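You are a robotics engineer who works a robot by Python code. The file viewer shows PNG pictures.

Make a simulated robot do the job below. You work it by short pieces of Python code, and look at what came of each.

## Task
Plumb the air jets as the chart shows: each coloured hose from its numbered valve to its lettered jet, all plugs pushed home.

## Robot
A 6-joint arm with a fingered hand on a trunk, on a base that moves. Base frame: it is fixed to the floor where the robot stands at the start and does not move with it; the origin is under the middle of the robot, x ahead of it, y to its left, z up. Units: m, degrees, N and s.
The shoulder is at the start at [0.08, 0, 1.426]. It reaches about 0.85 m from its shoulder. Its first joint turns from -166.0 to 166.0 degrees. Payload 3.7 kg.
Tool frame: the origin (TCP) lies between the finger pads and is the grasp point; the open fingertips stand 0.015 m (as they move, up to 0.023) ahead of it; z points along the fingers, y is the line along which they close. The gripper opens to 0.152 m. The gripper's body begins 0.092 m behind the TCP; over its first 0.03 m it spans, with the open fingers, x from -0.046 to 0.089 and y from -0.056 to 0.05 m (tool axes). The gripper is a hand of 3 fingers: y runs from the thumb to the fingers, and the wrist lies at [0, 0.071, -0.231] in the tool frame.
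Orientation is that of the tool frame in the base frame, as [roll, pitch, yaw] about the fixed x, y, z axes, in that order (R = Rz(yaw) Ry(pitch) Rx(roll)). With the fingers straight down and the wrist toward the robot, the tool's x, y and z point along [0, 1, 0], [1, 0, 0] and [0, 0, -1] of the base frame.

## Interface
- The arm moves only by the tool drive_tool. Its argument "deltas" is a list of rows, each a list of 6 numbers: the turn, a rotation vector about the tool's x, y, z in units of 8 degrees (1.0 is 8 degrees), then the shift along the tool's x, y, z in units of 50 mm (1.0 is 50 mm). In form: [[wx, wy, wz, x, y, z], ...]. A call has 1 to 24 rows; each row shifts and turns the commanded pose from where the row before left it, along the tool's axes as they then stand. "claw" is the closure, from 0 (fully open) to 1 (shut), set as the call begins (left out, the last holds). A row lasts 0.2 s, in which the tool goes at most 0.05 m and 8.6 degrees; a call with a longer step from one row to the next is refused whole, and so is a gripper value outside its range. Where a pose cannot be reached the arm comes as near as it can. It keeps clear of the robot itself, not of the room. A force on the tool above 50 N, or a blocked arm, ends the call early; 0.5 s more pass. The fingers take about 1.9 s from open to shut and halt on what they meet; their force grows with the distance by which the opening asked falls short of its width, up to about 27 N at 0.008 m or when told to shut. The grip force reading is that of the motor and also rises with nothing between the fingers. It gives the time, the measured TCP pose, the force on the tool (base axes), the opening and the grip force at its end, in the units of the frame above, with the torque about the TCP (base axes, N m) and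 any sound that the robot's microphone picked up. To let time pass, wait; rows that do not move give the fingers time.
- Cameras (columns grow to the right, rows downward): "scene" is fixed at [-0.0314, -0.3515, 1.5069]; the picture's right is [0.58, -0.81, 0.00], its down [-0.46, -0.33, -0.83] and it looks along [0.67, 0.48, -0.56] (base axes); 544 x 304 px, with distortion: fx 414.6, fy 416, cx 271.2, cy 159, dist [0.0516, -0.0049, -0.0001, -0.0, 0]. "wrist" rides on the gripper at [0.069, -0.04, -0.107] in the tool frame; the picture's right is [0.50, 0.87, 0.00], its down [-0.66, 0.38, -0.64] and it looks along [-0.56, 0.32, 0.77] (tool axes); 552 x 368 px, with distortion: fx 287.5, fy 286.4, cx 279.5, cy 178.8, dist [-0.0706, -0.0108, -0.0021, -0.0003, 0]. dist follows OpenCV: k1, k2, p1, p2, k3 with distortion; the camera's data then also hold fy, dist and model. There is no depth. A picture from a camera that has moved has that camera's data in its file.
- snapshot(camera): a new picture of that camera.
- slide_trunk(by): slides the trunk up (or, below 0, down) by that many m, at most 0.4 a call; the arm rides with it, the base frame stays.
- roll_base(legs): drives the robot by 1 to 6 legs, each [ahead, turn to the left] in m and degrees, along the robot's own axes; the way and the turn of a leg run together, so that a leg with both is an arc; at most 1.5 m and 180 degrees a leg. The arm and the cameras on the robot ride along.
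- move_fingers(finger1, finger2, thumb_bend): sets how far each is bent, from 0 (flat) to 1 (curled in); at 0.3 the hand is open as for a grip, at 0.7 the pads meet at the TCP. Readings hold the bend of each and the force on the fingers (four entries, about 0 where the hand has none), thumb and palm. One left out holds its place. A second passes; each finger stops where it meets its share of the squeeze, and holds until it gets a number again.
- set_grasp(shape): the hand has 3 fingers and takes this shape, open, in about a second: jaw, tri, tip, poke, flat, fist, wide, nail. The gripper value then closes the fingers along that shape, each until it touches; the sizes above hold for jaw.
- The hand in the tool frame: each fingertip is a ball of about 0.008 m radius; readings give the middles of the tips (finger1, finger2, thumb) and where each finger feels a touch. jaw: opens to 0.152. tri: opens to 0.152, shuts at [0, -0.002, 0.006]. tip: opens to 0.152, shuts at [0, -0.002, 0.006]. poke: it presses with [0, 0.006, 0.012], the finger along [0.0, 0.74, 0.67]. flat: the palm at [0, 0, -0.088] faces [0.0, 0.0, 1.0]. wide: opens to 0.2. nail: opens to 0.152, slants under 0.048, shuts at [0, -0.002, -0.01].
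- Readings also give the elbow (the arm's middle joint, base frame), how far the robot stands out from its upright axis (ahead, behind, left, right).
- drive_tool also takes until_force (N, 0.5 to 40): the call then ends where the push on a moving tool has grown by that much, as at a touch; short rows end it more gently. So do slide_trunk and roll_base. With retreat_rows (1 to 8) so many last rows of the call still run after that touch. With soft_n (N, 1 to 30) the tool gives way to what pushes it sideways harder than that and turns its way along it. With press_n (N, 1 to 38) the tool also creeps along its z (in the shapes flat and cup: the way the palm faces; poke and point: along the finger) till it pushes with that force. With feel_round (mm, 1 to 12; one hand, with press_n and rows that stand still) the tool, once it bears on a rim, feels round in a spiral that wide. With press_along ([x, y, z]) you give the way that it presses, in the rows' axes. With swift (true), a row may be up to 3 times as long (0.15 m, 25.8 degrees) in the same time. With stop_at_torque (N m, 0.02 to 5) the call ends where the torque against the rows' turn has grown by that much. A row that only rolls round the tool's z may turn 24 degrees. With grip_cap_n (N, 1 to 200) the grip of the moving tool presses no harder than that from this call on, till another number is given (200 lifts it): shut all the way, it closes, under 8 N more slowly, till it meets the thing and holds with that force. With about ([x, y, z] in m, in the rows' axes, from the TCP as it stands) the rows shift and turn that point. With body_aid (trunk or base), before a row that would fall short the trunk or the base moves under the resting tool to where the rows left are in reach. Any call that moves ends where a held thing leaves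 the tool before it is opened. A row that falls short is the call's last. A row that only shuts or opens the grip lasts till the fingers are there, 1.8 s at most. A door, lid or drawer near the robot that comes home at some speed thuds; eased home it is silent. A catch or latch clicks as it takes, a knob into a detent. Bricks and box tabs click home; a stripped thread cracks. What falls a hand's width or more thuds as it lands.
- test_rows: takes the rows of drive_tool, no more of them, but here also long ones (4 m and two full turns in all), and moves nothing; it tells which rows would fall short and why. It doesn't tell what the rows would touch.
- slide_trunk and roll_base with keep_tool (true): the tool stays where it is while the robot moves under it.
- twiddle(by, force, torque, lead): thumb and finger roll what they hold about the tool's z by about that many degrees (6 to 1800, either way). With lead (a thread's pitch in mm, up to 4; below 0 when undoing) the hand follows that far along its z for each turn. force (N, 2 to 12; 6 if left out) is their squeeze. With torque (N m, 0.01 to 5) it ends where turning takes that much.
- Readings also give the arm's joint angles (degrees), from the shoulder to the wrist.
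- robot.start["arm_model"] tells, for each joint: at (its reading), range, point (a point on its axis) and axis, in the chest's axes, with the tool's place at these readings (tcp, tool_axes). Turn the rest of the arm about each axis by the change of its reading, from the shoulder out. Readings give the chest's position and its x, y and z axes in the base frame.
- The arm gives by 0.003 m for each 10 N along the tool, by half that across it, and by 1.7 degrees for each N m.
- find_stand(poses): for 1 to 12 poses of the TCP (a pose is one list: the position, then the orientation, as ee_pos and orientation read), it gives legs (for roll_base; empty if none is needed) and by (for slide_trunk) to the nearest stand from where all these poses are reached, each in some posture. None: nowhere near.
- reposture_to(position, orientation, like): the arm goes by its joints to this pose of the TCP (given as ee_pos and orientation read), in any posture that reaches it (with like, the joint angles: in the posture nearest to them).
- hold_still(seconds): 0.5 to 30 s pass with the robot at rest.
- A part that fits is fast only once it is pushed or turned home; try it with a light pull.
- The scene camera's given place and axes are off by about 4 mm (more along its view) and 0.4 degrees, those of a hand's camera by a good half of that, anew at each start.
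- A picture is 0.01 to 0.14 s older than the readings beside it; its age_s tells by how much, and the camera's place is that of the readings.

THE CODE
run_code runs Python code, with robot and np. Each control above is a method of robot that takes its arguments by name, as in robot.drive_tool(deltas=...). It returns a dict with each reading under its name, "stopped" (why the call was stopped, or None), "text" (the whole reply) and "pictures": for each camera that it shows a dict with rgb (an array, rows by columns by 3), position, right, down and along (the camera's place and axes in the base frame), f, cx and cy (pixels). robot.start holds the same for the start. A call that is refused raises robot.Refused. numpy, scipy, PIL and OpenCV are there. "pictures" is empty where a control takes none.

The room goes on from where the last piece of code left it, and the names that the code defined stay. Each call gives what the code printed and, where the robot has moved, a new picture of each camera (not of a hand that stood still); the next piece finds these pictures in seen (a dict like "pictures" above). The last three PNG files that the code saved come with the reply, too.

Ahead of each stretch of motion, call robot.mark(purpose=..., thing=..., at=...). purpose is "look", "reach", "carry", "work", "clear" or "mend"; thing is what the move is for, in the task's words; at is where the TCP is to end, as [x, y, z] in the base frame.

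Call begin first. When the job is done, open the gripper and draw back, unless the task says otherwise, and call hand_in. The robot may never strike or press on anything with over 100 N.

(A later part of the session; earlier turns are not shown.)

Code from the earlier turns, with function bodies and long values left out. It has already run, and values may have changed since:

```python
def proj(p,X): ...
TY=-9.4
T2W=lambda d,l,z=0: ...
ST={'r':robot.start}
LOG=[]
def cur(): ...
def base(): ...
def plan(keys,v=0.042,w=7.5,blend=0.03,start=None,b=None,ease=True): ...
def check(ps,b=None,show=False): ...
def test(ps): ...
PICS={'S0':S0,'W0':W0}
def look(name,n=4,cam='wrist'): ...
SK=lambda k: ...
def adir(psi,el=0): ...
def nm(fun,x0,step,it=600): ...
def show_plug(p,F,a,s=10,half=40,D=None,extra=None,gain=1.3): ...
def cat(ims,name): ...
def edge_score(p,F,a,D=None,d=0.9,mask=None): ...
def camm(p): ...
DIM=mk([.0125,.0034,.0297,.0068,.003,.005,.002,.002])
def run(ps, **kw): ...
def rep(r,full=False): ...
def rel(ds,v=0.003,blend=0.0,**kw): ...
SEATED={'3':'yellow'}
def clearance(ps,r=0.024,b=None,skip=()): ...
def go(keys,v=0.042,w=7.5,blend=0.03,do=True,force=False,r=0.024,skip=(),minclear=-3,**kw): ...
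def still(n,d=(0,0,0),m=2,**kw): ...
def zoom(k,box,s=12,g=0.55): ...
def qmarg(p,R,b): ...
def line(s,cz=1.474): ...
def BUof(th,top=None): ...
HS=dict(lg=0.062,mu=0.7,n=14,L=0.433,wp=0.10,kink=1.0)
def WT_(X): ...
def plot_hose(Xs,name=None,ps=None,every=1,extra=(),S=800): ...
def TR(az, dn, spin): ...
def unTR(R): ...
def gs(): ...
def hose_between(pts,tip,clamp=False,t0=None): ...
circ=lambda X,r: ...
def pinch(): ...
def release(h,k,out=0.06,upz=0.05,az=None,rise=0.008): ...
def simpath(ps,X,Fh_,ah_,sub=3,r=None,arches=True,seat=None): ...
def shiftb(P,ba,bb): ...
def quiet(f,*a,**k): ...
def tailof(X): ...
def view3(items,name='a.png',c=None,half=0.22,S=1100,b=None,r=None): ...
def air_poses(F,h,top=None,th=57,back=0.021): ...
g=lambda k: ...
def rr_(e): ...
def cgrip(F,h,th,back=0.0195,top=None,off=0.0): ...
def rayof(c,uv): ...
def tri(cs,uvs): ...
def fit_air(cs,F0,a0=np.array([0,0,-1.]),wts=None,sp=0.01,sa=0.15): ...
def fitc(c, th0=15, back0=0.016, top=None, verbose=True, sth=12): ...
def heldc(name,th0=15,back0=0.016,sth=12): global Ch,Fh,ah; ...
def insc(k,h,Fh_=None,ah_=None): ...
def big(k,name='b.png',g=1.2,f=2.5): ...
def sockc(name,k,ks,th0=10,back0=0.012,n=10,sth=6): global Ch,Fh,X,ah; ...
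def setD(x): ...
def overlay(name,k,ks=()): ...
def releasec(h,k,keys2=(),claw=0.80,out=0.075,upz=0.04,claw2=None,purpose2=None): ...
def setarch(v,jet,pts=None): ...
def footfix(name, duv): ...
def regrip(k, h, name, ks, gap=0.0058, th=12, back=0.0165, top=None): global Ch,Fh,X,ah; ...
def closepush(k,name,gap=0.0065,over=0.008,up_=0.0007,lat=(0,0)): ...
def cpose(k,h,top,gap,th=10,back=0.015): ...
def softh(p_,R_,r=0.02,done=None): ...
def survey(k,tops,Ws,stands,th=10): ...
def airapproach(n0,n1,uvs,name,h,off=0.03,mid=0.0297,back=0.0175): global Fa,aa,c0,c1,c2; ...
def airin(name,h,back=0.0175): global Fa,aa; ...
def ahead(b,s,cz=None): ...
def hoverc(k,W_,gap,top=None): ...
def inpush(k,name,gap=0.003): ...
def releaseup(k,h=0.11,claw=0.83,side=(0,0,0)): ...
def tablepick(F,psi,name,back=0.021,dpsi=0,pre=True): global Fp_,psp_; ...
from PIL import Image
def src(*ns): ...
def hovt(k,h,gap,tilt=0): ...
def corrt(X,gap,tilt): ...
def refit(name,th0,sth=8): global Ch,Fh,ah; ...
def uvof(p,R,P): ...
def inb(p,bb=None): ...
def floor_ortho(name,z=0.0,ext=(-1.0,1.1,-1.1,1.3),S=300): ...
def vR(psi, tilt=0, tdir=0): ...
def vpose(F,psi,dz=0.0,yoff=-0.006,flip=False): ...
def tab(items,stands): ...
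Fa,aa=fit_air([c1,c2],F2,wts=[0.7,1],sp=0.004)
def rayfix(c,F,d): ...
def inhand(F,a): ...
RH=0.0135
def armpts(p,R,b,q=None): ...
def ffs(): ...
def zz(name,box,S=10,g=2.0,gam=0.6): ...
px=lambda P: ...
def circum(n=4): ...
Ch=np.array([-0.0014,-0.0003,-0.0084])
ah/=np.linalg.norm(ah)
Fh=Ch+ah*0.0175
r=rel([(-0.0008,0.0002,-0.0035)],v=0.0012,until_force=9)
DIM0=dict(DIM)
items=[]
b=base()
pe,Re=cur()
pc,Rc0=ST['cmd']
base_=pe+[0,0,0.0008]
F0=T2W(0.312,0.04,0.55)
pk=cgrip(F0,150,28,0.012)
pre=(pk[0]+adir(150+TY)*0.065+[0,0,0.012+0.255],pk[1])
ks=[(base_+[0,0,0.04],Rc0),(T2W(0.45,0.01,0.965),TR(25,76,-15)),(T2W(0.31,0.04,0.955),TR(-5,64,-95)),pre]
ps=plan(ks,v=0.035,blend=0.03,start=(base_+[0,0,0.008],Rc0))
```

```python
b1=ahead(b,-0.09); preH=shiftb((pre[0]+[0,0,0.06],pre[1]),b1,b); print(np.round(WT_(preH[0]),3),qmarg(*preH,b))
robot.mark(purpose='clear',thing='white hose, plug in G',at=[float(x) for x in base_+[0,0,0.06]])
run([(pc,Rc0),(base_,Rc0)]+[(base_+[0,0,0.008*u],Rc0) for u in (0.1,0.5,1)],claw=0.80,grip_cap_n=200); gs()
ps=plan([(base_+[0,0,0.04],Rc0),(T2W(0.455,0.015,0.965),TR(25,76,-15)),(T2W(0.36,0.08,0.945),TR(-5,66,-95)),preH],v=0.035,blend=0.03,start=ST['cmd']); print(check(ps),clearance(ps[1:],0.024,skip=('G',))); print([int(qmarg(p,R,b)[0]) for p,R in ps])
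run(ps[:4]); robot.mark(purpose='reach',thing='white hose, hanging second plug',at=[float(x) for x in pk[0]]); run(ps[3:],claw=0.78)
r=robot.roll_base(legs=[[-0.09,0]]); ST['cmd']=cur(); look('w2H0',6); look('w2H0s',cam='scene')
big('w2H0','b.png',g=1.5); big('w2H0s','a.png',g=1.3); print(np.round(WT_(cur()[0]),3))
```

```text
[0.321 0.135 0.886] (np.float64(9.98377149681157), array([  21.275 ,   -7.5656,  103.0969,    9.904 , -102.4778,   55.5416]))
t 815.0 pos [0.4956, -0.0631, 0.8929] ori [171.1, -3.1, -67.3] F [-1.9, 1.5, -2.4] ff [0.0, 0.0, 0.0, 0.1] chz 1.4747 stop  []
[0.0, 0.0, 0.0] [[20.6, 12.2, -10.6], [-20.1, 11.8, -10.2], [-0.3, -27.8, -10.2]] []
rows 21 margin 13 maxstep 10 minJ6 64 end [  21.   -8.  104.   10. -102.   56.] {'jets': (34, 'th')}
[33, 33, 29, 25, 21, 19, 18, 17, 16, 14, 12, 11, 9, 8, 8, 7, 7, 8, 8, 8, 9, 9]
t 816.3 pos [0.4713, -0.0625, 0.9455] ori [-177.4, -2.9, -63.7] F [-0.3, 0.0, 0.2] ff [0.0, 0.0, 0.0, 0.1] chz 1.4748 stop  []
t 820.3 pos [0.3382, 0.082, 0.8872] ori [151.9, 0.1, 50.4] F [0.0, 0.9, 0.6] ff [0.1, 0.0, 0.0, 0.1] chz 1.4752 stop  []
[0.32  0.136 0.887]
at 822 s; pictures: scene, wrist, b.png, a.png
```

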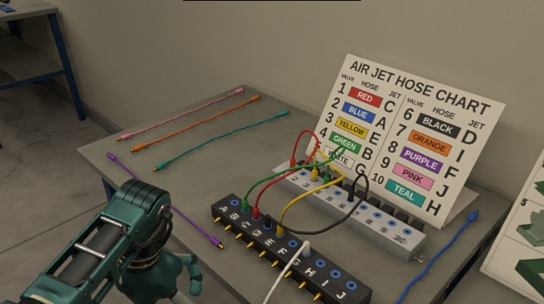

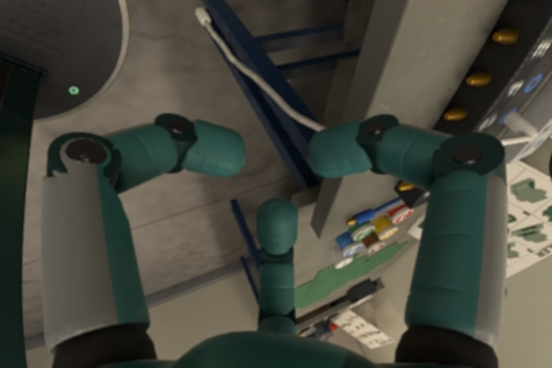

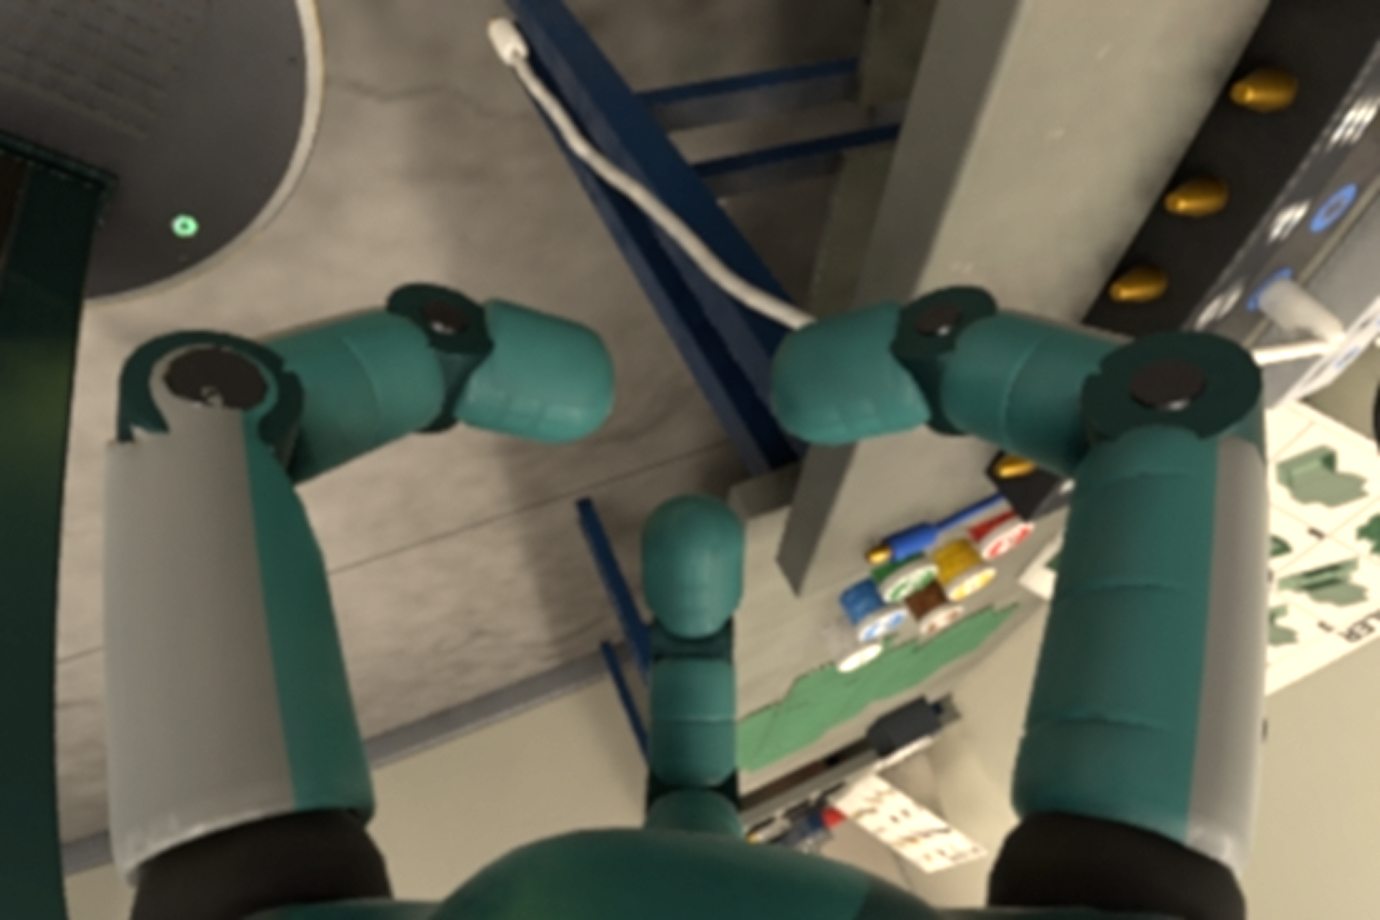

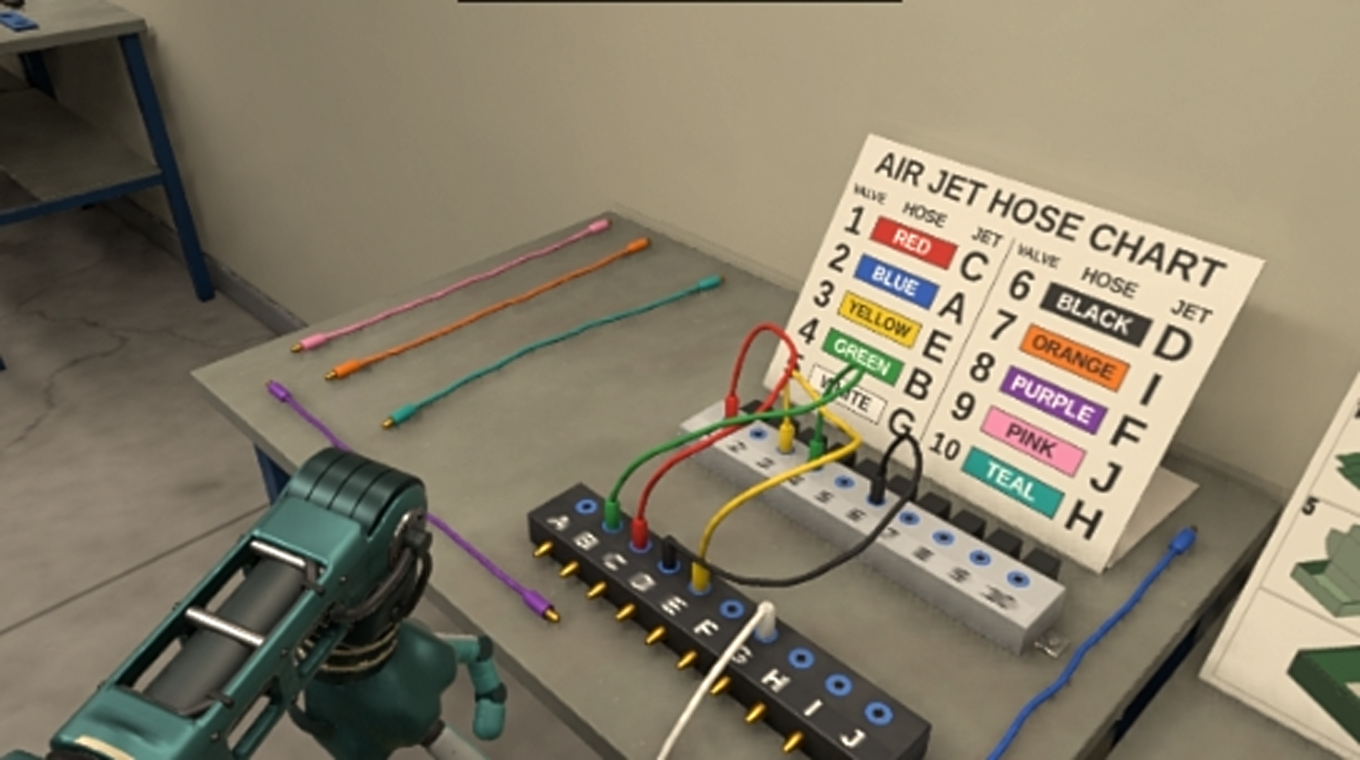

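```python
def roll(d,t=0,**kw):
    r=robot.roll_base(legs=[[float(d),float(t)]],**kw); rep(r); ST['cmd']=cur(); return r
def trunk(by,**kw):
    r=robot.slide_trunk(by=float(by),**kw); rep(r); ST['cmd']=cur(); return r
rep(r); ST['cmd']=cur(); look('w2H0',6); print(np.round(WT_(cur()[0]),3))
pe,Re=cur(); print([clearance([(pe-[0,0,z_],Re)],0.026,ahead(base(),0,base()[3]-z_)) for z_ in (0.05,0.1,0.15,0.2,0.255)])
trunk(-0.255); look('w2H1',6); big('w2H1','b.png',g=1.6)
```

```text
t 822.0 pos [0.2652, 0.0265, 0.8884] ori [151.9, 0.1, 50.4] F [-0.2, 0.4, -0.4] ff [0.0, 0.1, 0.0, 0.0] chz 1.4747 stop  []
[0.257 0.069 0.888]
[{}, {}, {}, {}, {}]
t 825.6 pos [0.2644, 0.0268, 0.6315] ori [151.9, 0.1, 50.4] F [0.6, 0.2, -0.4] ff [0.0, 0.1, 0.0, 0.0] chz 1.2217 stop  []
at 826 s; pictures: scene, wrist, b.png
```

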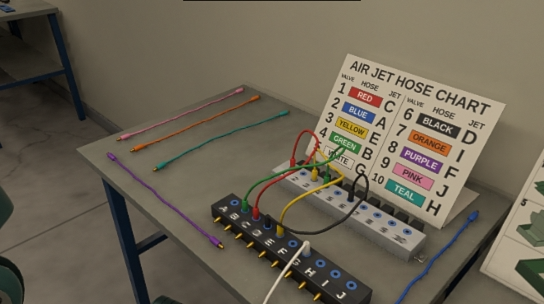

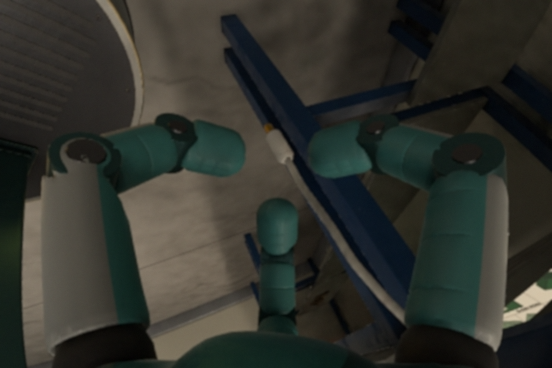

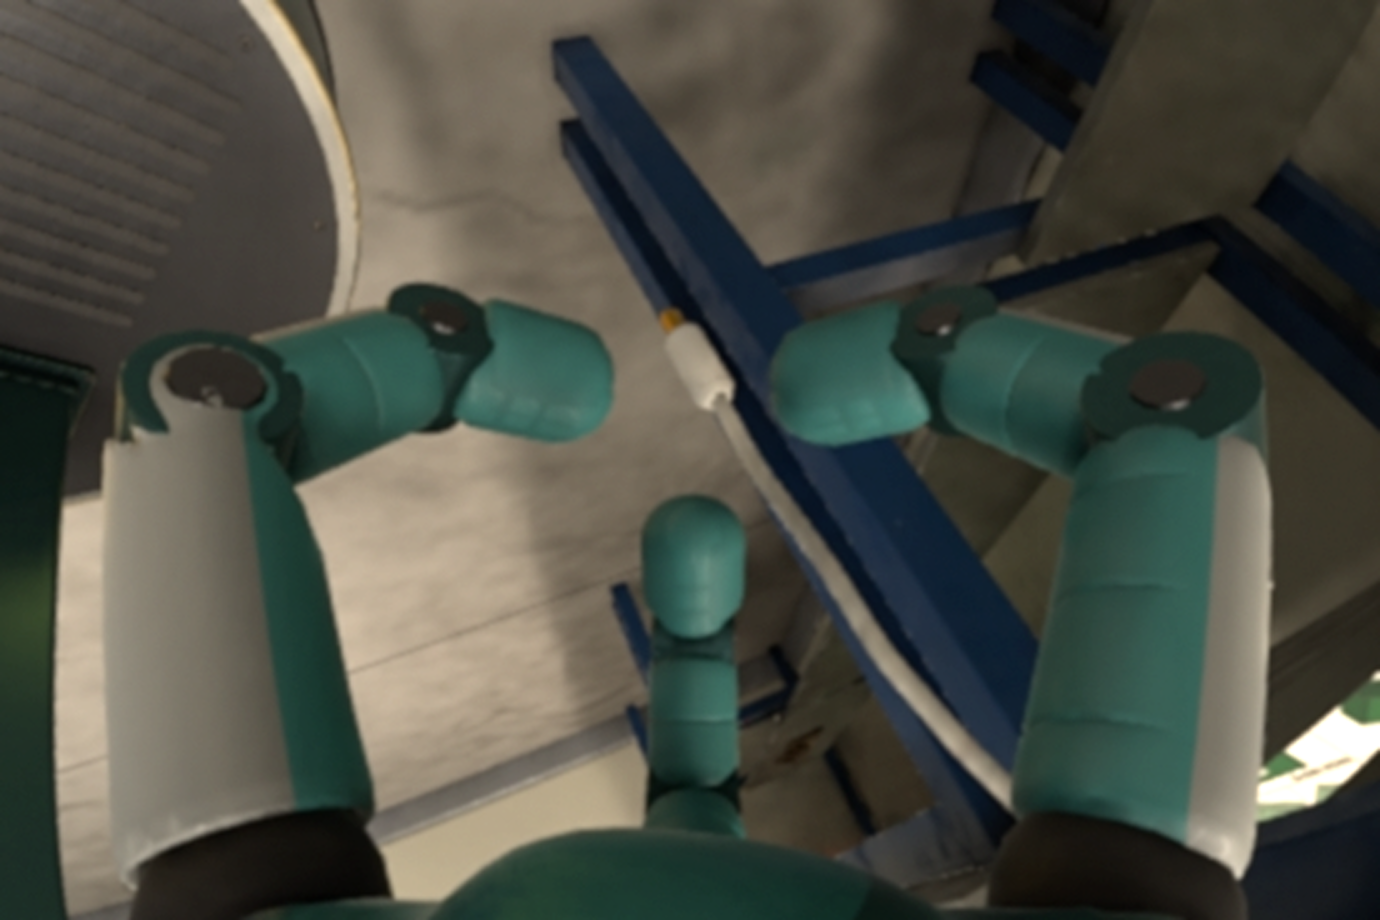

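```python
def airpre(cs_,uvs,name,h,th=32,back=0.011,off=0.028,F0=None):
    global Fa,aa,CS
    if F0 is None:
        M=tri(cs_,uvs); print('tri',np.round(WT_(M),4),[np.round(proj(c,M)-uv,1) for c,uv in zip(cs_,uvs)]); F0=M-[0,0,DIM['L']]
    Fa,aa=fit_air(cs_,F0,sp=0.006)
    pk=cgrip(Fa,h,th,back); d=adir(h+TY); print(round(qmarg(pk[0],pk[1],base())[0]),clearance([pk[:2]],0.026))
    go([(pk[0]+d*(off+0.022)+[0,0,0.006],pk[1]),(pk[0]+d*off,pk[1])],v=0.025,r=0.026,blend=0.02)
    c2=camm(look(name,8)); CS=cs_+[c2]; F2,a2=fit_air([c2],Fa,sp=0.005); Fa,aa=fit_air(CS,Fa,wts=[0.4]*(len(cs_)-1)+[1,1])
    cat([show_plug(c,Fa,aa,s=5,half=45,gain=1.7) for c in CS],'a.png')
airpre([camm(PICS['w2H0']),camm(PICS['w2H1'])],[(206.5,22),(288,160)],'w2H2',150)
```

```text
tri [ 0.2972 -0.0067  0.5741] [array([-0.6,  0.4]), array([ 0.9, -0.5])]
F [ 0.2961 -0.0047  0.5435] axis [-0.05  0.07 -1.  ] sc [np.float64(1.2), np.float64(1.74)]
15 {}
rows 6 margin 15 maxstep 5 minJ6 83 end [ 34.  -7.  84.   5. -83.  41.] | every row is in reach | {}
t 827.7 pos [0.2716, -0.0359, 0.5513] ori [148.3, 0.3, 50.7] F [-0.1, -0.9, 0.0] ff [0.0, 0.1, 0.0, 0.0] chz 1.2218 stop  []
F [ 0.2944 -0.0022  0.5457] axis [-0.06  0.06 -1.  ] sc [np.float64(2.0)]
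F [ 0.2951 -0.0034  0.545 ] axis [-0.04  0.04 -1.  ] sc [np.float64(1.14), np.float64(1.74), np.float64(1.98)]
at 828 s; pictures: scene, wrist, a.png
```

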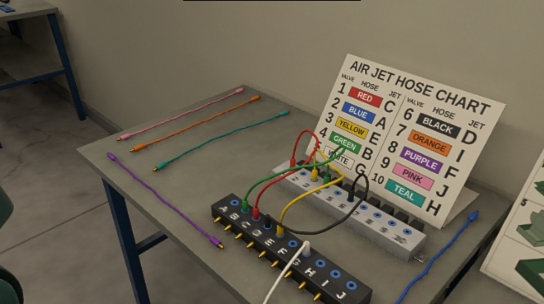

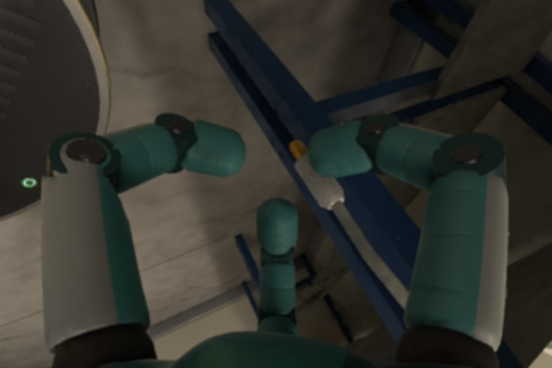

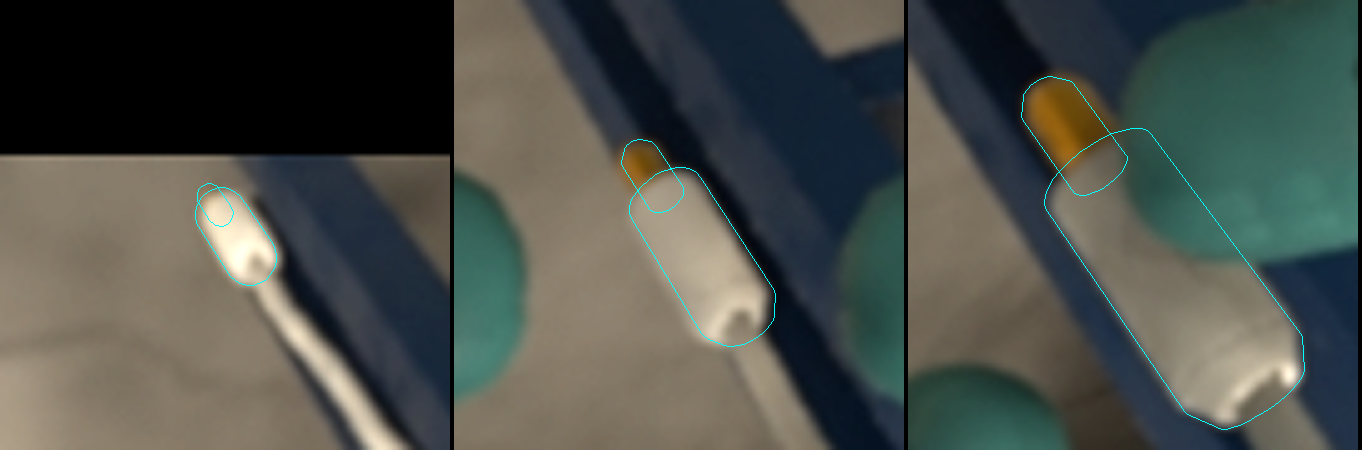

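```python
def airin2(name,h,th=32,back=0.011,dray=0.0015):
    global Fa,aa,OFF
    pk=cgrip(Fa,h,th,back); go([pk[:2]],v=0.012,r=0.026)
    c3=camm(look(name,8)); F3,a3=fit_air([c3],Fa,sp=0.005); Fa,aa=rayfix(c3,F3,dray),a3; bk,off=inhand(Fa,aa); pe,Re=cur(); OFF=Re@off-aa*(back-bk); print('to move',np.round(WT_(OFF)*1e3,1))
    cat([show_plug(c3,F3,a3,s=5,half=55,gain=1.7),show_plug(c3,pe+Re@pk[2],Re@pk[3],s=5,half=55,gain=1.7)],'a.png')
airin2('w2H3',150)
```

```text
rows 4 margin 32 maxstep 1 minJ6 83 end [ 37.  -4.  81.   5. -83.  37.] | every row is in reach | {}
t 828.9 pos [0.2943, -0.052, 0.5527] ori [148.3, 0.3, 50.7] F [0.1, 0.2, 0.9] ff [0.0, 0.1, 0.1, 0.0] chz 1.2218 stop  []
F [ 0.2958 -0.0026  0.5469] axis [ 0.01 -0.04 -1.  ] sc [np.float64(1.84)]
back 9.8 off [-1.5  0.2  0.1] [-0.03 -0.5   0.87]
to move [-0.5 -1.4  1.3]
at 829 s; pictures: scene, wrist, a.png
```

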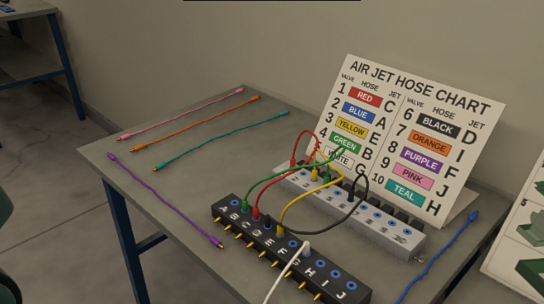

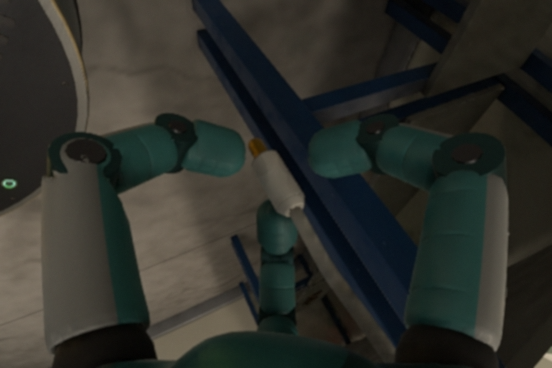

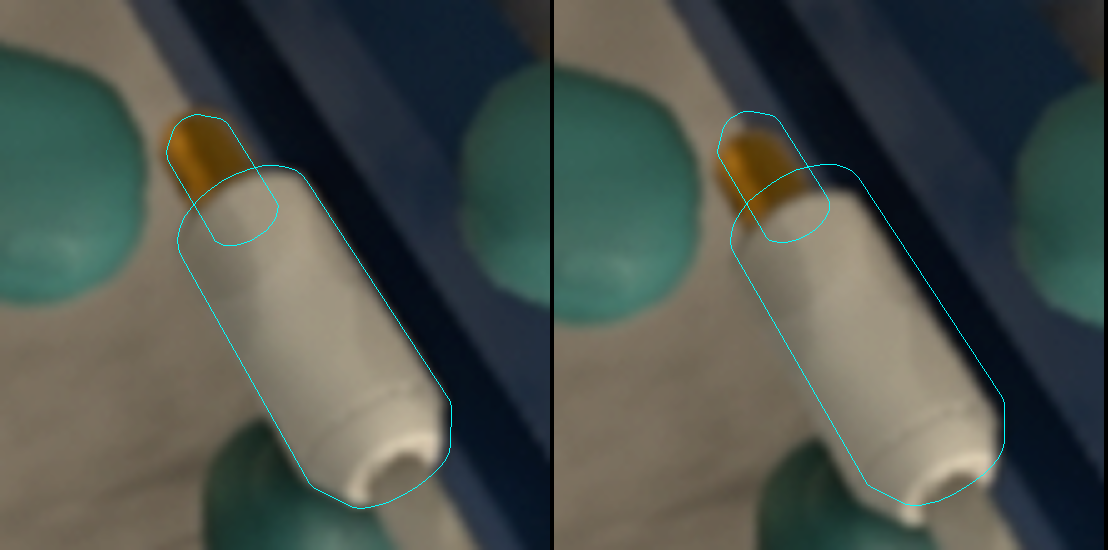

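```python
def circum(n=4):
    ref=np.array(LOG[-1]['fingertips']); Ts=[L['touch'] for L in LOG[-n:] if L.get('touch') and all(L['touch']) and np.abs(np.array(L['fingertips'])-ref).max()<0.002]
    T=np.mean(Ts,0); A=2*(T[1:,:2]-T[0,:2]); bb_=(T[1:,:2]**2).sum(1)-(T[0,:2]**2).sum(); c_=np.linalg.solve(A,bb_); return np.r_[c_,T[:,2].mean()],len(Ts)
def fitt(c,th0=12,back0=0.013,sth=8,verbose=True):
    # plug axis passes through the middle of the three touch points; back is counted from tool z=-0.004
    pe,Re=c['ee']; C0,n=circum(); sg=0.0004+0.0006/np.sqrt(n)
    def ax(x):
        B=BUof(x[1],'th'); a_=B[0]*np.cos(np.radians(x[2]))+B[1]*np.sin(np.radians(x[2])); C_=C0+[x[3],x[4],0]; C_=C_+a_*(-0.004-C_[2])/a_[2]; return C_+a_*x[0],a_,C_
    def fun(x):
        F_,a_,_=ax(x); return -edge_score(c,pe+Re@F_,Re@a_)+0.02*((x[3]/sg)**2+(x[4]/sg)**2)+0.01*(((x[1]-th0)/sth)**2+(x[2]/5)**2+((x[0]-back0)/0.005)**2)
    best=sorted((nm(fun,np.array([back0+b_,t_,0,0,0]),np.array([0.001,3.0,2.0,0.0005,0.0005]),170) for b_ in (-0.003,0,0.003) for t_ in (th0-8,th0,th0+8)),key=lambda t:t[1])
    x,v=nm(fun,best[0][0],np.array([0.0004,1,1.0,0.0003,0.0003]),300); F_,a_,C_=ax(x)
    if verbose: print('centre',np.round(C0*1e3,1),'back %.1f theta %.1f ntilt %.1f off %.1f %.1f sc %.2f tip'%(x[0]*1e3,x[1],x[2],x[3]*1e3,x[4]*1e3,-v),np.round((F_+a_*DIM['lb'])*1e3,1))
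    return F_,a_,C_
def heldt(name,th0=12,back0=0.013):
    global Fh,ah,Ch
    c=camm(look(name,8)); Fh,ah,Ch=fitt(c,th0,back0); pe,Re=cur(); c_=proj(c,pe+Re@Fh-Re@ah*0.008); b_=(int(c_[0]-55),int(c_[1]-55))
    cat([show_plug(c,pe+Re@Fh,Re@ah,s=6,half=55,gain=1.7),zoom(name,(b_[0],b_[1],b_[0]+110,b_[1]+110),6,0.5)],'a.png')
still(7,OFF+[0,0,0.001],claw=1.0,grip_cap_n=10); gs()
if min(ffs())>1: heldt('w2H4',14,0.013)
```

```text
t 830.5 pos [0.2928, -0.0517, 0.5558] ori [148.3, 0.3, 50.7] F [0.4, 0.9, 0.3] ff [7.9, 7.8, 4.8, 0.0] chz 1.2218 stop  ['mean force: [0.08, -0.19, 0.33]']
[7.9, 7.8, 4.8] [[11.6, 7.2, -10.4], [-11.3, 6.0, -11.0], [0.0, -11.7, -10.3]] [[7.6, 5.0, -11.3], [-4.7, 3.5, -11.4], [0.0, -6.9, -4.7]]
centre [ 1.9  0.2 -9.1] back 11.1 theta 13.8 ntilt -1.3 off 0.5 0.9 sc 1.65 tip [ 1.8 -5.9 19.3]
at 831 s; pictures: scene, wrist, a.png
```

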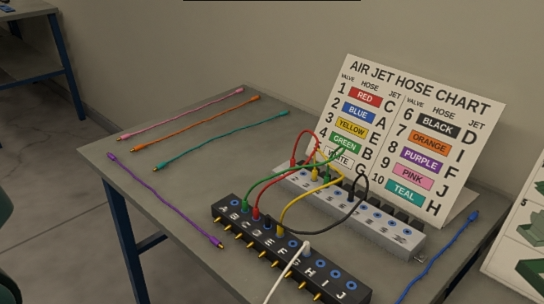

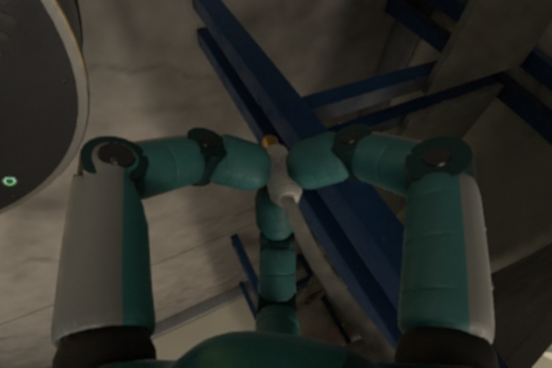

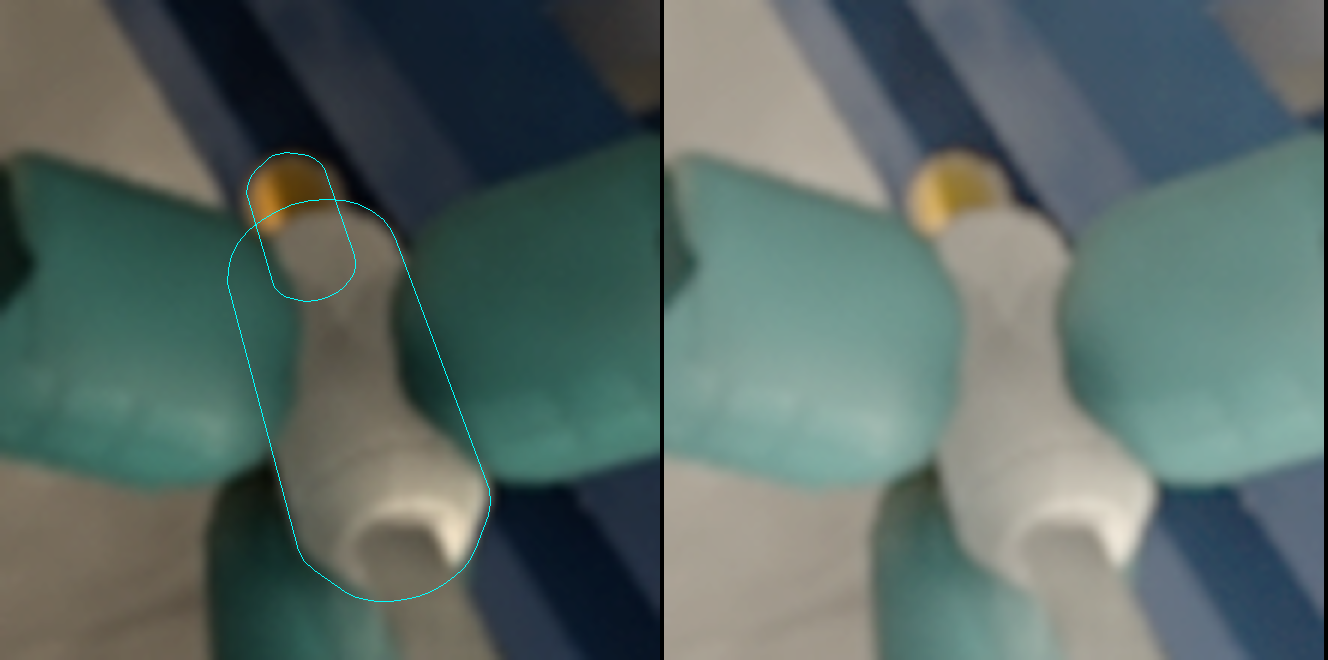

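```python
def WR(W_,tilt,tdir):
    # thumb-top hand whose window faces table azimuth W_, leaned by tilt toward table azimuth tdir
    return vR(W_+90+TY,tilt,tdir+TY)
print(np.round(WT_(WR(120,0,0)@[0,1,0]),2))
def margs(ps,b): return [int(qmarg(p,R,b)[0]) for p,R in ps]
b=base(); bU=ahead(b,0,1.475); bV=ahead(bU,0.37)
k0=[(T2W(0.265,-0.01,0.66),WR(-15,30,170))]
ps0=plan(k0,start=ST['cmd']); print(check(ps0),margs(ps0,b),clearance(ps0,RH)); print([clearance([(k0[0][0]+[0,0,z_],k0[0][1])],RH,ahead(b,0,b[3]+z_)) for z_ in (0.05,0.1,0.15,0.2,0.25)])
st=shiftb(k0[0],b,bU)
k1=[(T2W(0.27,-0.06,0.97),WR(50,30,190)),(T2W(0.275,-0.14,1.08),WR(105,32,185)),(T2W(0.28,-0.19,1.17),WR(120,35,180))]
ps1=plan(k1,start=st,b=bU,blend=0.06); print(check(ps1,bU),margs(ps1,bU))
st2=shiftb(k1[-1],bU,bV); print(np.round(WT_(st2[0]),3))
p5=hoverc('5',120,0.02); print(np.round(unTR(p5[1])))
k2=[(T2W(0.64,0.06,1.13),WR(120,22,190)),(T2W(0.685,0.08,1.02),WR(120,10,260)),p5]
ps2=plan(k2,start=st2,b=bV,blend=0.05,v=0.035); print(check(ps2,bV),margs(ps2,bV),clearance(ps2,RH,bV))
HS['stiff']=False; HS['seatclamp']=False
lin=lambda A,B,n:[(A[0]+(B[0]-A[0])*u,A[1]) for u in np.linspace(0,1,n+1)[1:]]
allp=ps0+lin(k0[0],st,6)+ps1[1:]+lin(k1[-1],st2,9)+ps2[1:]
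pe,Re=cur(); J=WT_(pe+Re@(Fh-ah*DIM['L'])); sG=WT_(SK('G')); Xw=hose_between([J,(0.31,0.0,0.78),(0.35,0.005,0.85),(0.43,0.01,0.885),sG+[0,0,0.0297]],sG-[0,0,0.0103],clamp=False)
Xs=simpath(allp,Xw,Fh,ah,seat='G'); plot_hose(Xs,'a.png',every=4); print(np.round(Xs[-1],3))
```

```text
[-0.5   0.87  0.  ]
rows 4 margin 5 maxstep 11 minJ6 84 end [  45.  -13.  113.    5. -110.   16.] [14, 12, 9, 7, 5] {}
[{}, {}, {}, {}, {}]
rows 20 margin -6 maxstep 11 minJ6 77 end [  88.   -4.  153.    4.  -85. -148.] [5, 5, 6, 6, 6, 6, 6, 6, 7, 7, 7, 7, 7, 7, 8, 6, 4, 2, -1, -4, -5]
[0.54  0.073 1.17 ]
[ 125.   76. -175.]
rows 11 margin -2 maxstep 13 minJ6 69 end [  63.   32.   55.  -19.  -69. -134.] [-5, -2, 5, 13, 23, 25, 26, 28, 30, 33, 36, 37] {'valves': (38, 'th'), 'plugs': (15, 'th')}
[[0.697 0.093 0.938]
 [0.726 0.102 0.944]
 [0.756 0.111 0.94 ]
 [0.774 0.117 0.915]
 [0.76  0.113 0.887]
 [0.732 0.104 0.877]
 [0.702 0.095 0.877]
 [0.672 0.085 0.875]
 [0.644 0.076 0.866]
 [0.616 0.066 0.853]
 [0.588 0.055 0.844]
 [0.559 0.043 0.845]
 [0.533 0.032 0.858]
 [0.512 0.024 0.881]
 [0.495 0.018 0.906]
 [0.497 0.019 0.867]]
at 831 s; pictures: a.png
```

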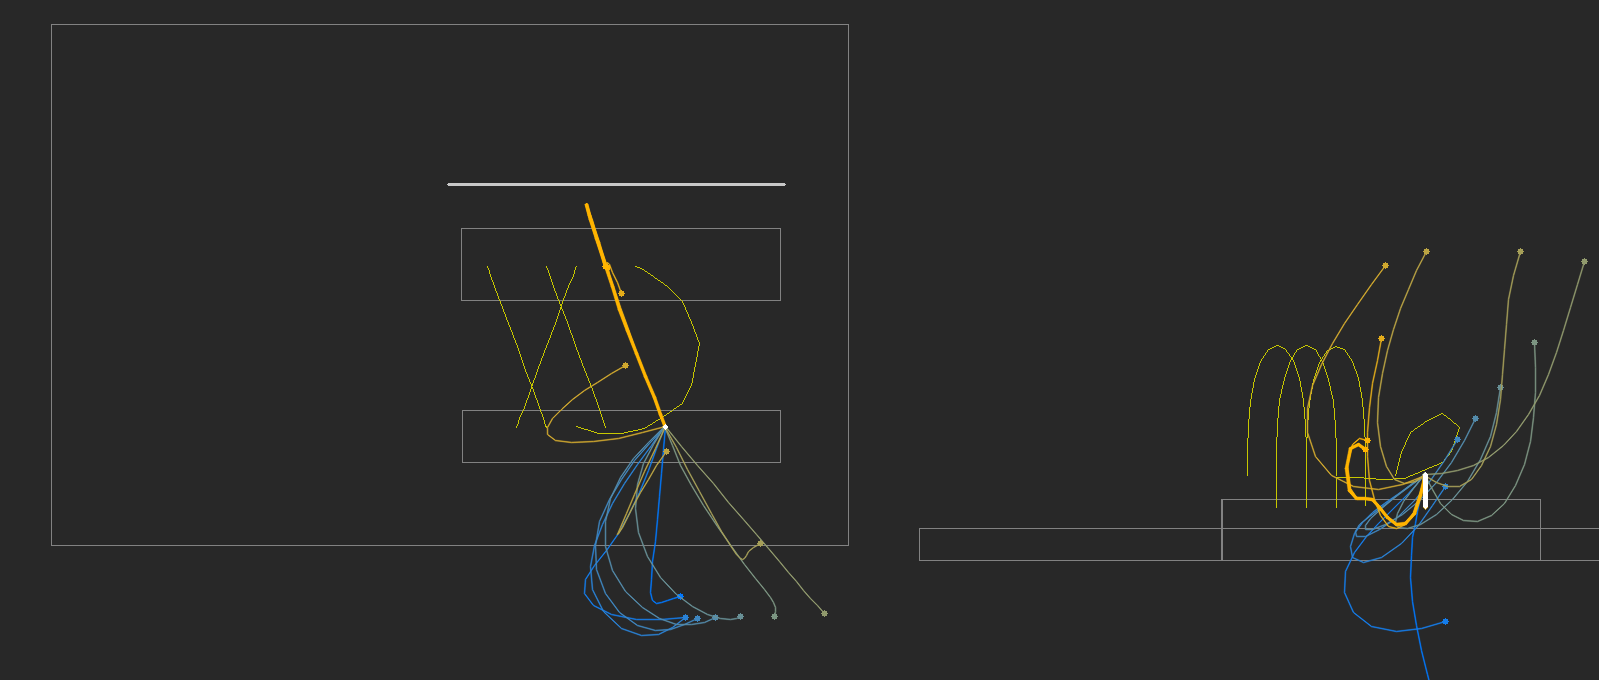

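```python
bV=ahead(bU,0.33)
k0=[(T2W(0.285,-0.02,0.66),WR(-20,36,175))]
ps0=plan(k0,start=ST['cmd']); print(check(ps0),margs(ps0,b),clearance(ps0,RH)); print([clearance([(k0[0][0]+[0,0,z_],k0[0][1])],RH,ahead(b,0,b[3]+z_)) for z_ in (0.05,0.1,0.15,0.2,0.25)])
st=shiftb(k0[0],b,bU)
k1=[(T2W(0.32,-0.09,0.99),WR(45,32,190)),(T2W(0.335,-0.15,1.08),WR(100,28,185)),(T2W(0.335,-0.18,1.14),WR(118,26,180))]
ps1=plan(k1,start=st,b=bU,blend=0.06); print(check(ps1,bU),margs(ps1,bU),clearance(ps1,RH,bU))
st2=shiftb(k1[-1],bU,bV); print(np.round(WT_(st2[0]),3))
k2=[(T2W(0.65,0.055,1.11),WR(120,16,200)),(T2W(0.688,0.08,1.02),WR(120,10,270)),p5]
ps2=plan(k2,start=st2,b=bV,blend=0.05,v=0.035); print(check(ps2,bV),margs(ps2,bV),clearance(ps2,RH,bV))
```

```text
rows 4 margin 13 maxstep 11 minJ6 84 end [  51.  -14.  112.   10. -102.   13.] [14, 12, 9, 8, 8] {}
[{}, {'table': (39, 'f1')}, {}, {}, {}]
rows 20 margin 6 maxstep 10 minJ6 88 end [  72.    5.  140.  -14.  -90. -143.] [8, 8, 8, 9, 9, 9, 8, 7, 6, 6, 7, 9, 12, 15, 16, 16, 14, 12, 9, 7, 6] {}
[0.567 0.054 1.14 ]
rows 10 margin 11 maxstep 14 minJ6 66 end [  59.   37.   45.  -21.  -66. -128.] [6, 11, 20, 23, 24, 26, 28, 33, 39, 39, 32] {'valves': (38, 'th'), 'plugs': (15, 'th')}
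at 831 s; pictures: none, as the robot has not moved
```

```python
robot.mark(purpose='carry',thing='white hose, second plug to valve 5',at=[float(x) for x in p5[0]])
go(k0,v=0.03,r=RH,claw=1.0,grip_cap_n=18); gs()
trunk(0.254); gs()
go(k1,v=0.04,blend=0.06,r=RH); gs(); look('w2C0s',cam='scene',n=2); look('w2C0',n=2)
if min(ffs())>4: roll(0.33); gs()
look('w2C1s',cam='scene'); look('w2C1'); big('w2C1s','b.png',g=1.3); big('w2C1','a.png',g=1.3); print(np.round(WT_(cur()[0]),3))
```

```text
rows 5 margin 13 maxstep 9 minJ6 84 end [  51.  -14.  112.   10. -102.   13.] | every row is in reach | {}
t 832.0 pos [0.2775, -0.0645, 0.6599] ori [144.9, -8.8, 63.6] F [-0.2, 0.3, 0.2] ff [14.2, 14.0, 10.6, 0.1] chz 1.2218 stop  []
[14.2, 14.0, 10.6] [[11.6, 7.2, -10.4], [-9.6, 6.4, -10.6], [0.2, -12.0, -12.6]] [[8.8, 3.6, -9.0], [-5.1, 3.6, -8.5], [-0.1, -5.5, -7.9]]
t 835.6 pos [0.278, -0.0657, 0.9145] ori [145.0, -8.7, 63.5] F [0.4, -0.2, -1.0] ff [14.6, 14.7, 10.1, 0.0] chz 1.4715 stop  []
[14.6, 14.7, 10.1] [[11.6, 7.2, -10.4], [-9.6, 6.4, -10.6], [0.4, -12.0, -11.0]] [[8.3, 4.2, -8.1], [-5.4, 3.8, -9.2], [-0.4, -5.7, -7.9]]
rows 20 margin 5 maxstep 10 minJ6 88 end [  72.    5.  141.  -14.  -91. -143.] | every row is in reach | {}
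t 840.1 pos [0.3015, -0.2331, 1.1393] ori [-167.2, 22.6, -158.9] F [0.2, 0.1, -0.4] ff [15.5, 15.4, 13.1, 0.0] chz 1.4716 stop  []
[15.5, 15.4, 13.1] [[12.3, 6.2, -9.6], [-9.4, 5.8, -10.1], [0.7, -10.8, -11.8]] [[7.7, 4.7, -6.7], [-5.7, 4.2, -8.0], [0.2, -5.8, -8.2]]
t 842.5 pos [0.5712, -0.0382, 1.1409] ori [-167.2, 22.9, -159.2] F [-1.1, 1.0, -1.1] ff [15.4, 15.7, 12.6, 0.1] chz 1.471 stop  []
[15.4, 15.7, 12.6] [[12.3, 6.2, -9.6], [-9.4, 5.8, -10.1], [0.7, -10.8, -11.8]] [[7.8, 4.6, -7.8], [-4.9, 3.6, -7.6], [0.2, -6.4, -7.0]]
[0.57  0.056 1.141]
at 843 s; pictures: scene, wrist, b.png, a.png
```

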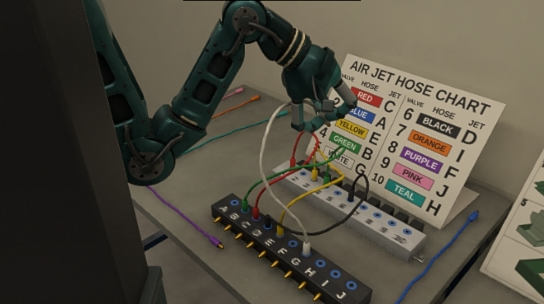

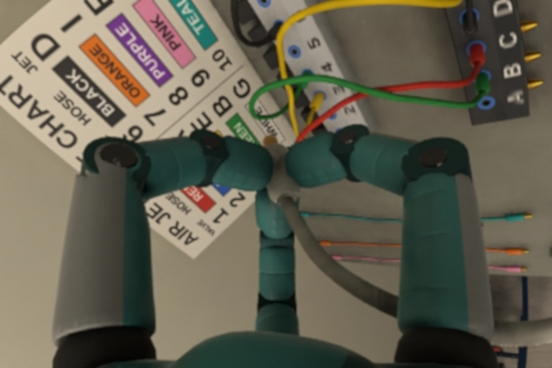

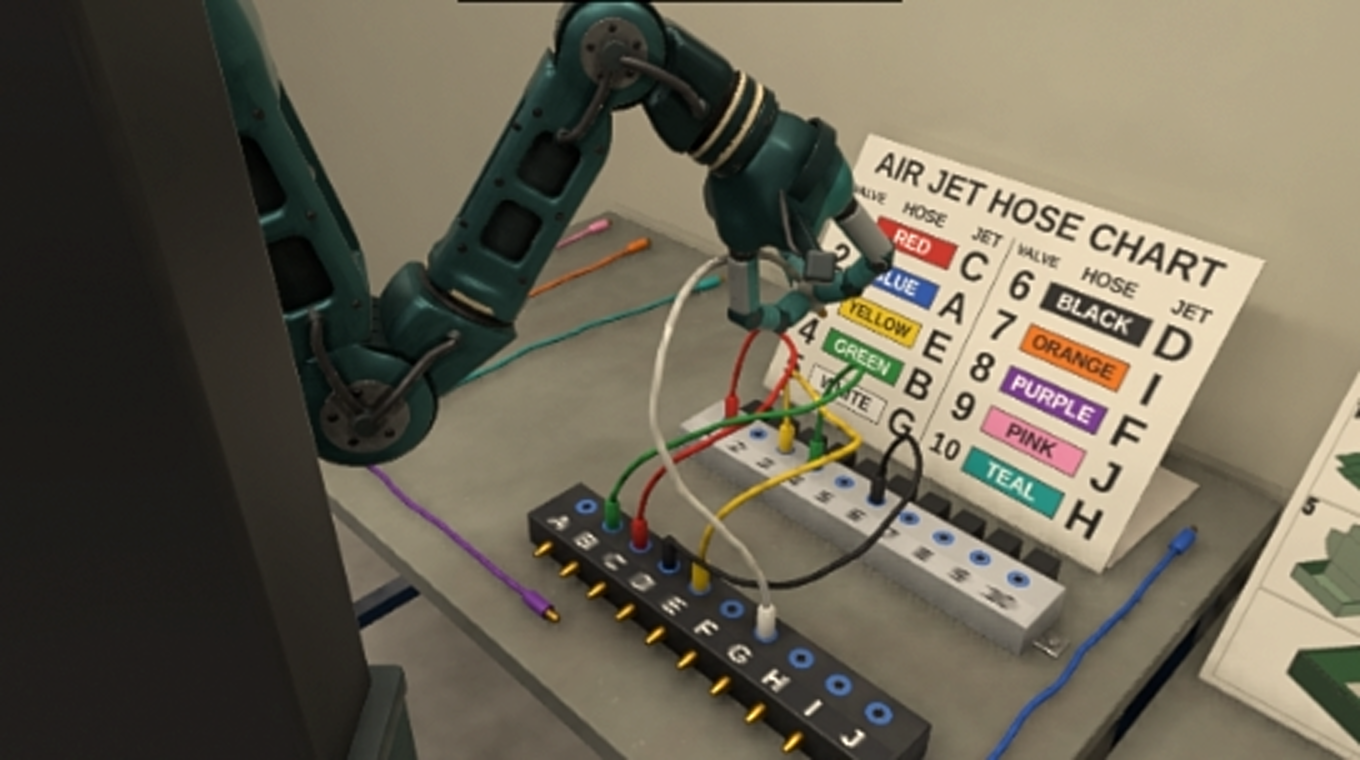

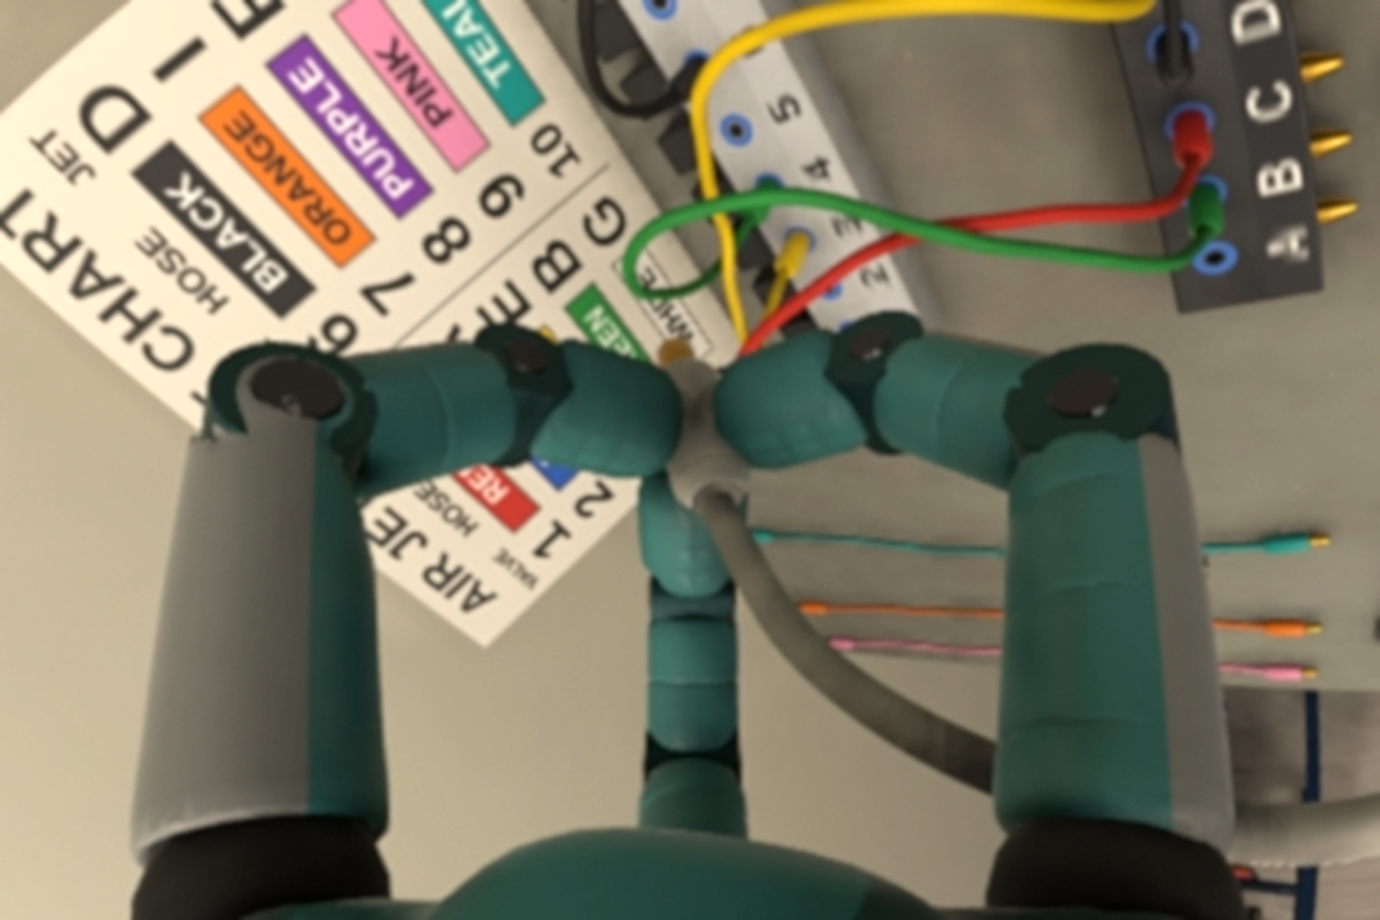

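```python
def dens2(P,n=12):
    P=np.array(P,float); return np.vstack([P[i]+(P[i+1]-P[i])*u for i in range(len(P)-1) for u in np.linspace(0,1,n,endpoint=False)]+[P[-1:]])
def trihose(cw,pw,cs,ps_,sw=2.5,ss=2.5):
    # dynamic-programming match of two polylines that run the same way
    A=dens2(pw,6)/sw-0.3; B=dens2(ps_,10)/ss-0.3; ra=[rayof(cw,u) for u in A]; rb=[rayof(cs,u) for u in B]
    o1,o2=ra[0][0],rb[0][0]; D1=np.array([r[1] for r in ra]); D2=np.array([r[1] for r in rb]); N=np.cross(D1[:,None],D2[None]); C=np.abs(N@(o2-o1))/np.linalg.norm(N,axis=2)
    S=C.copy(); S[0,1:]+=np.arange(1,len(B))*1e-4; bk=np.zeros(C.shape,int)
    for i in range(1,len(A)):
        for j in range(len(B)):
            lo=max(0,j-8); k=lo+np.argmin(S[i-1,lo:j+1]+((j-np.arange(lo,j+1)-len(B)/len(A))**2)*2e-5); bk[i,j]=k; S[i,j]+=S[i-1,k]
    j=int(np.argmin(S[-1])); out=[]
    for i in range(len(A)-1,-1,-1): out.append(tri([cw,cs],[A[i],B[j]])); j=bk[i,j]
    return WT_(np.array(out[::-1]))
cw,cs=camm(PICS['w2C1']),camm(PICS['w2C1s'])
Yl=trihose(cw,[(783,280),(760,330),(742,350),(728,270),(712,190),(700,100),(715,62),(770,32),(860,14),(950,6),(1050,8),(1130,10)],cs,[(787,420),(786,390),(792,368),(812,395),(840,422),(858,440),(840,455),(790,473),(740,498),(712,522),(701,555)])
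Gr=trihose(cw,[(745,225),(715,270),(675,292),(635,280),(640,235),(700,207),(790,198),(880,222),(1000,248),(1100,260),(1180,264),(1205,245)],cs,[(817,435),(820,410),(835,385),(860,366),(858,380),(835,400),(790,412),(740,420),(680,440),(635,462),(615,482),(612,500)])
print(np.round(Yl[::4],3)); print(np.round(Gr[::4],3))
```

```text
[[0.679 0.155 0.937]
 [0.693 0.167 0.945]
 [0.694 0.166 0.964]
 [0.702 0.17  0.969]
 [0.694 0.142 0.961]
 [0.676 0.11  0.966]
 [0.659 0.082 0.974]
 [0.643 0.055 0.981]
 [0.629 0.04  0.987]
 [0.614 0.032 0.997]
 [0.6   0.033 0.995]
 [0.583 0.034 0.997]
 [0.565 0.039 0.997]
 [0.549 0.046 0.995]
 [0.535 0.054 0.988]
 [0.52  0.066 0.977]
 [0.509 0.076 0.963]]
[[0.696 0.128 0.916]
 [0.692 0.124 0.949]
 [0.719 0.137 0.942]
 [0.726 0.132 0.958]
 [0.708 0.106 0.988]
 [0.698 0.091 0.997]
 [0.665 0.069 1.02 ]
 [0.65  0.072 1.012]
 [0.631 0.075 1.009]
 [0.605 0.079 1.013]
 [0.592 0.094 1.007]
 [0.574 0.111 1.003]
 [0.554 0.132 0.992]
 [0.537 0.15  0.981]
 [0.521 0.168 0.966]
 [0.507 0.202 0.927]
 [0.501 0.203 0.922]]
at 843 s; pictures: none, as the robot has not moved
```

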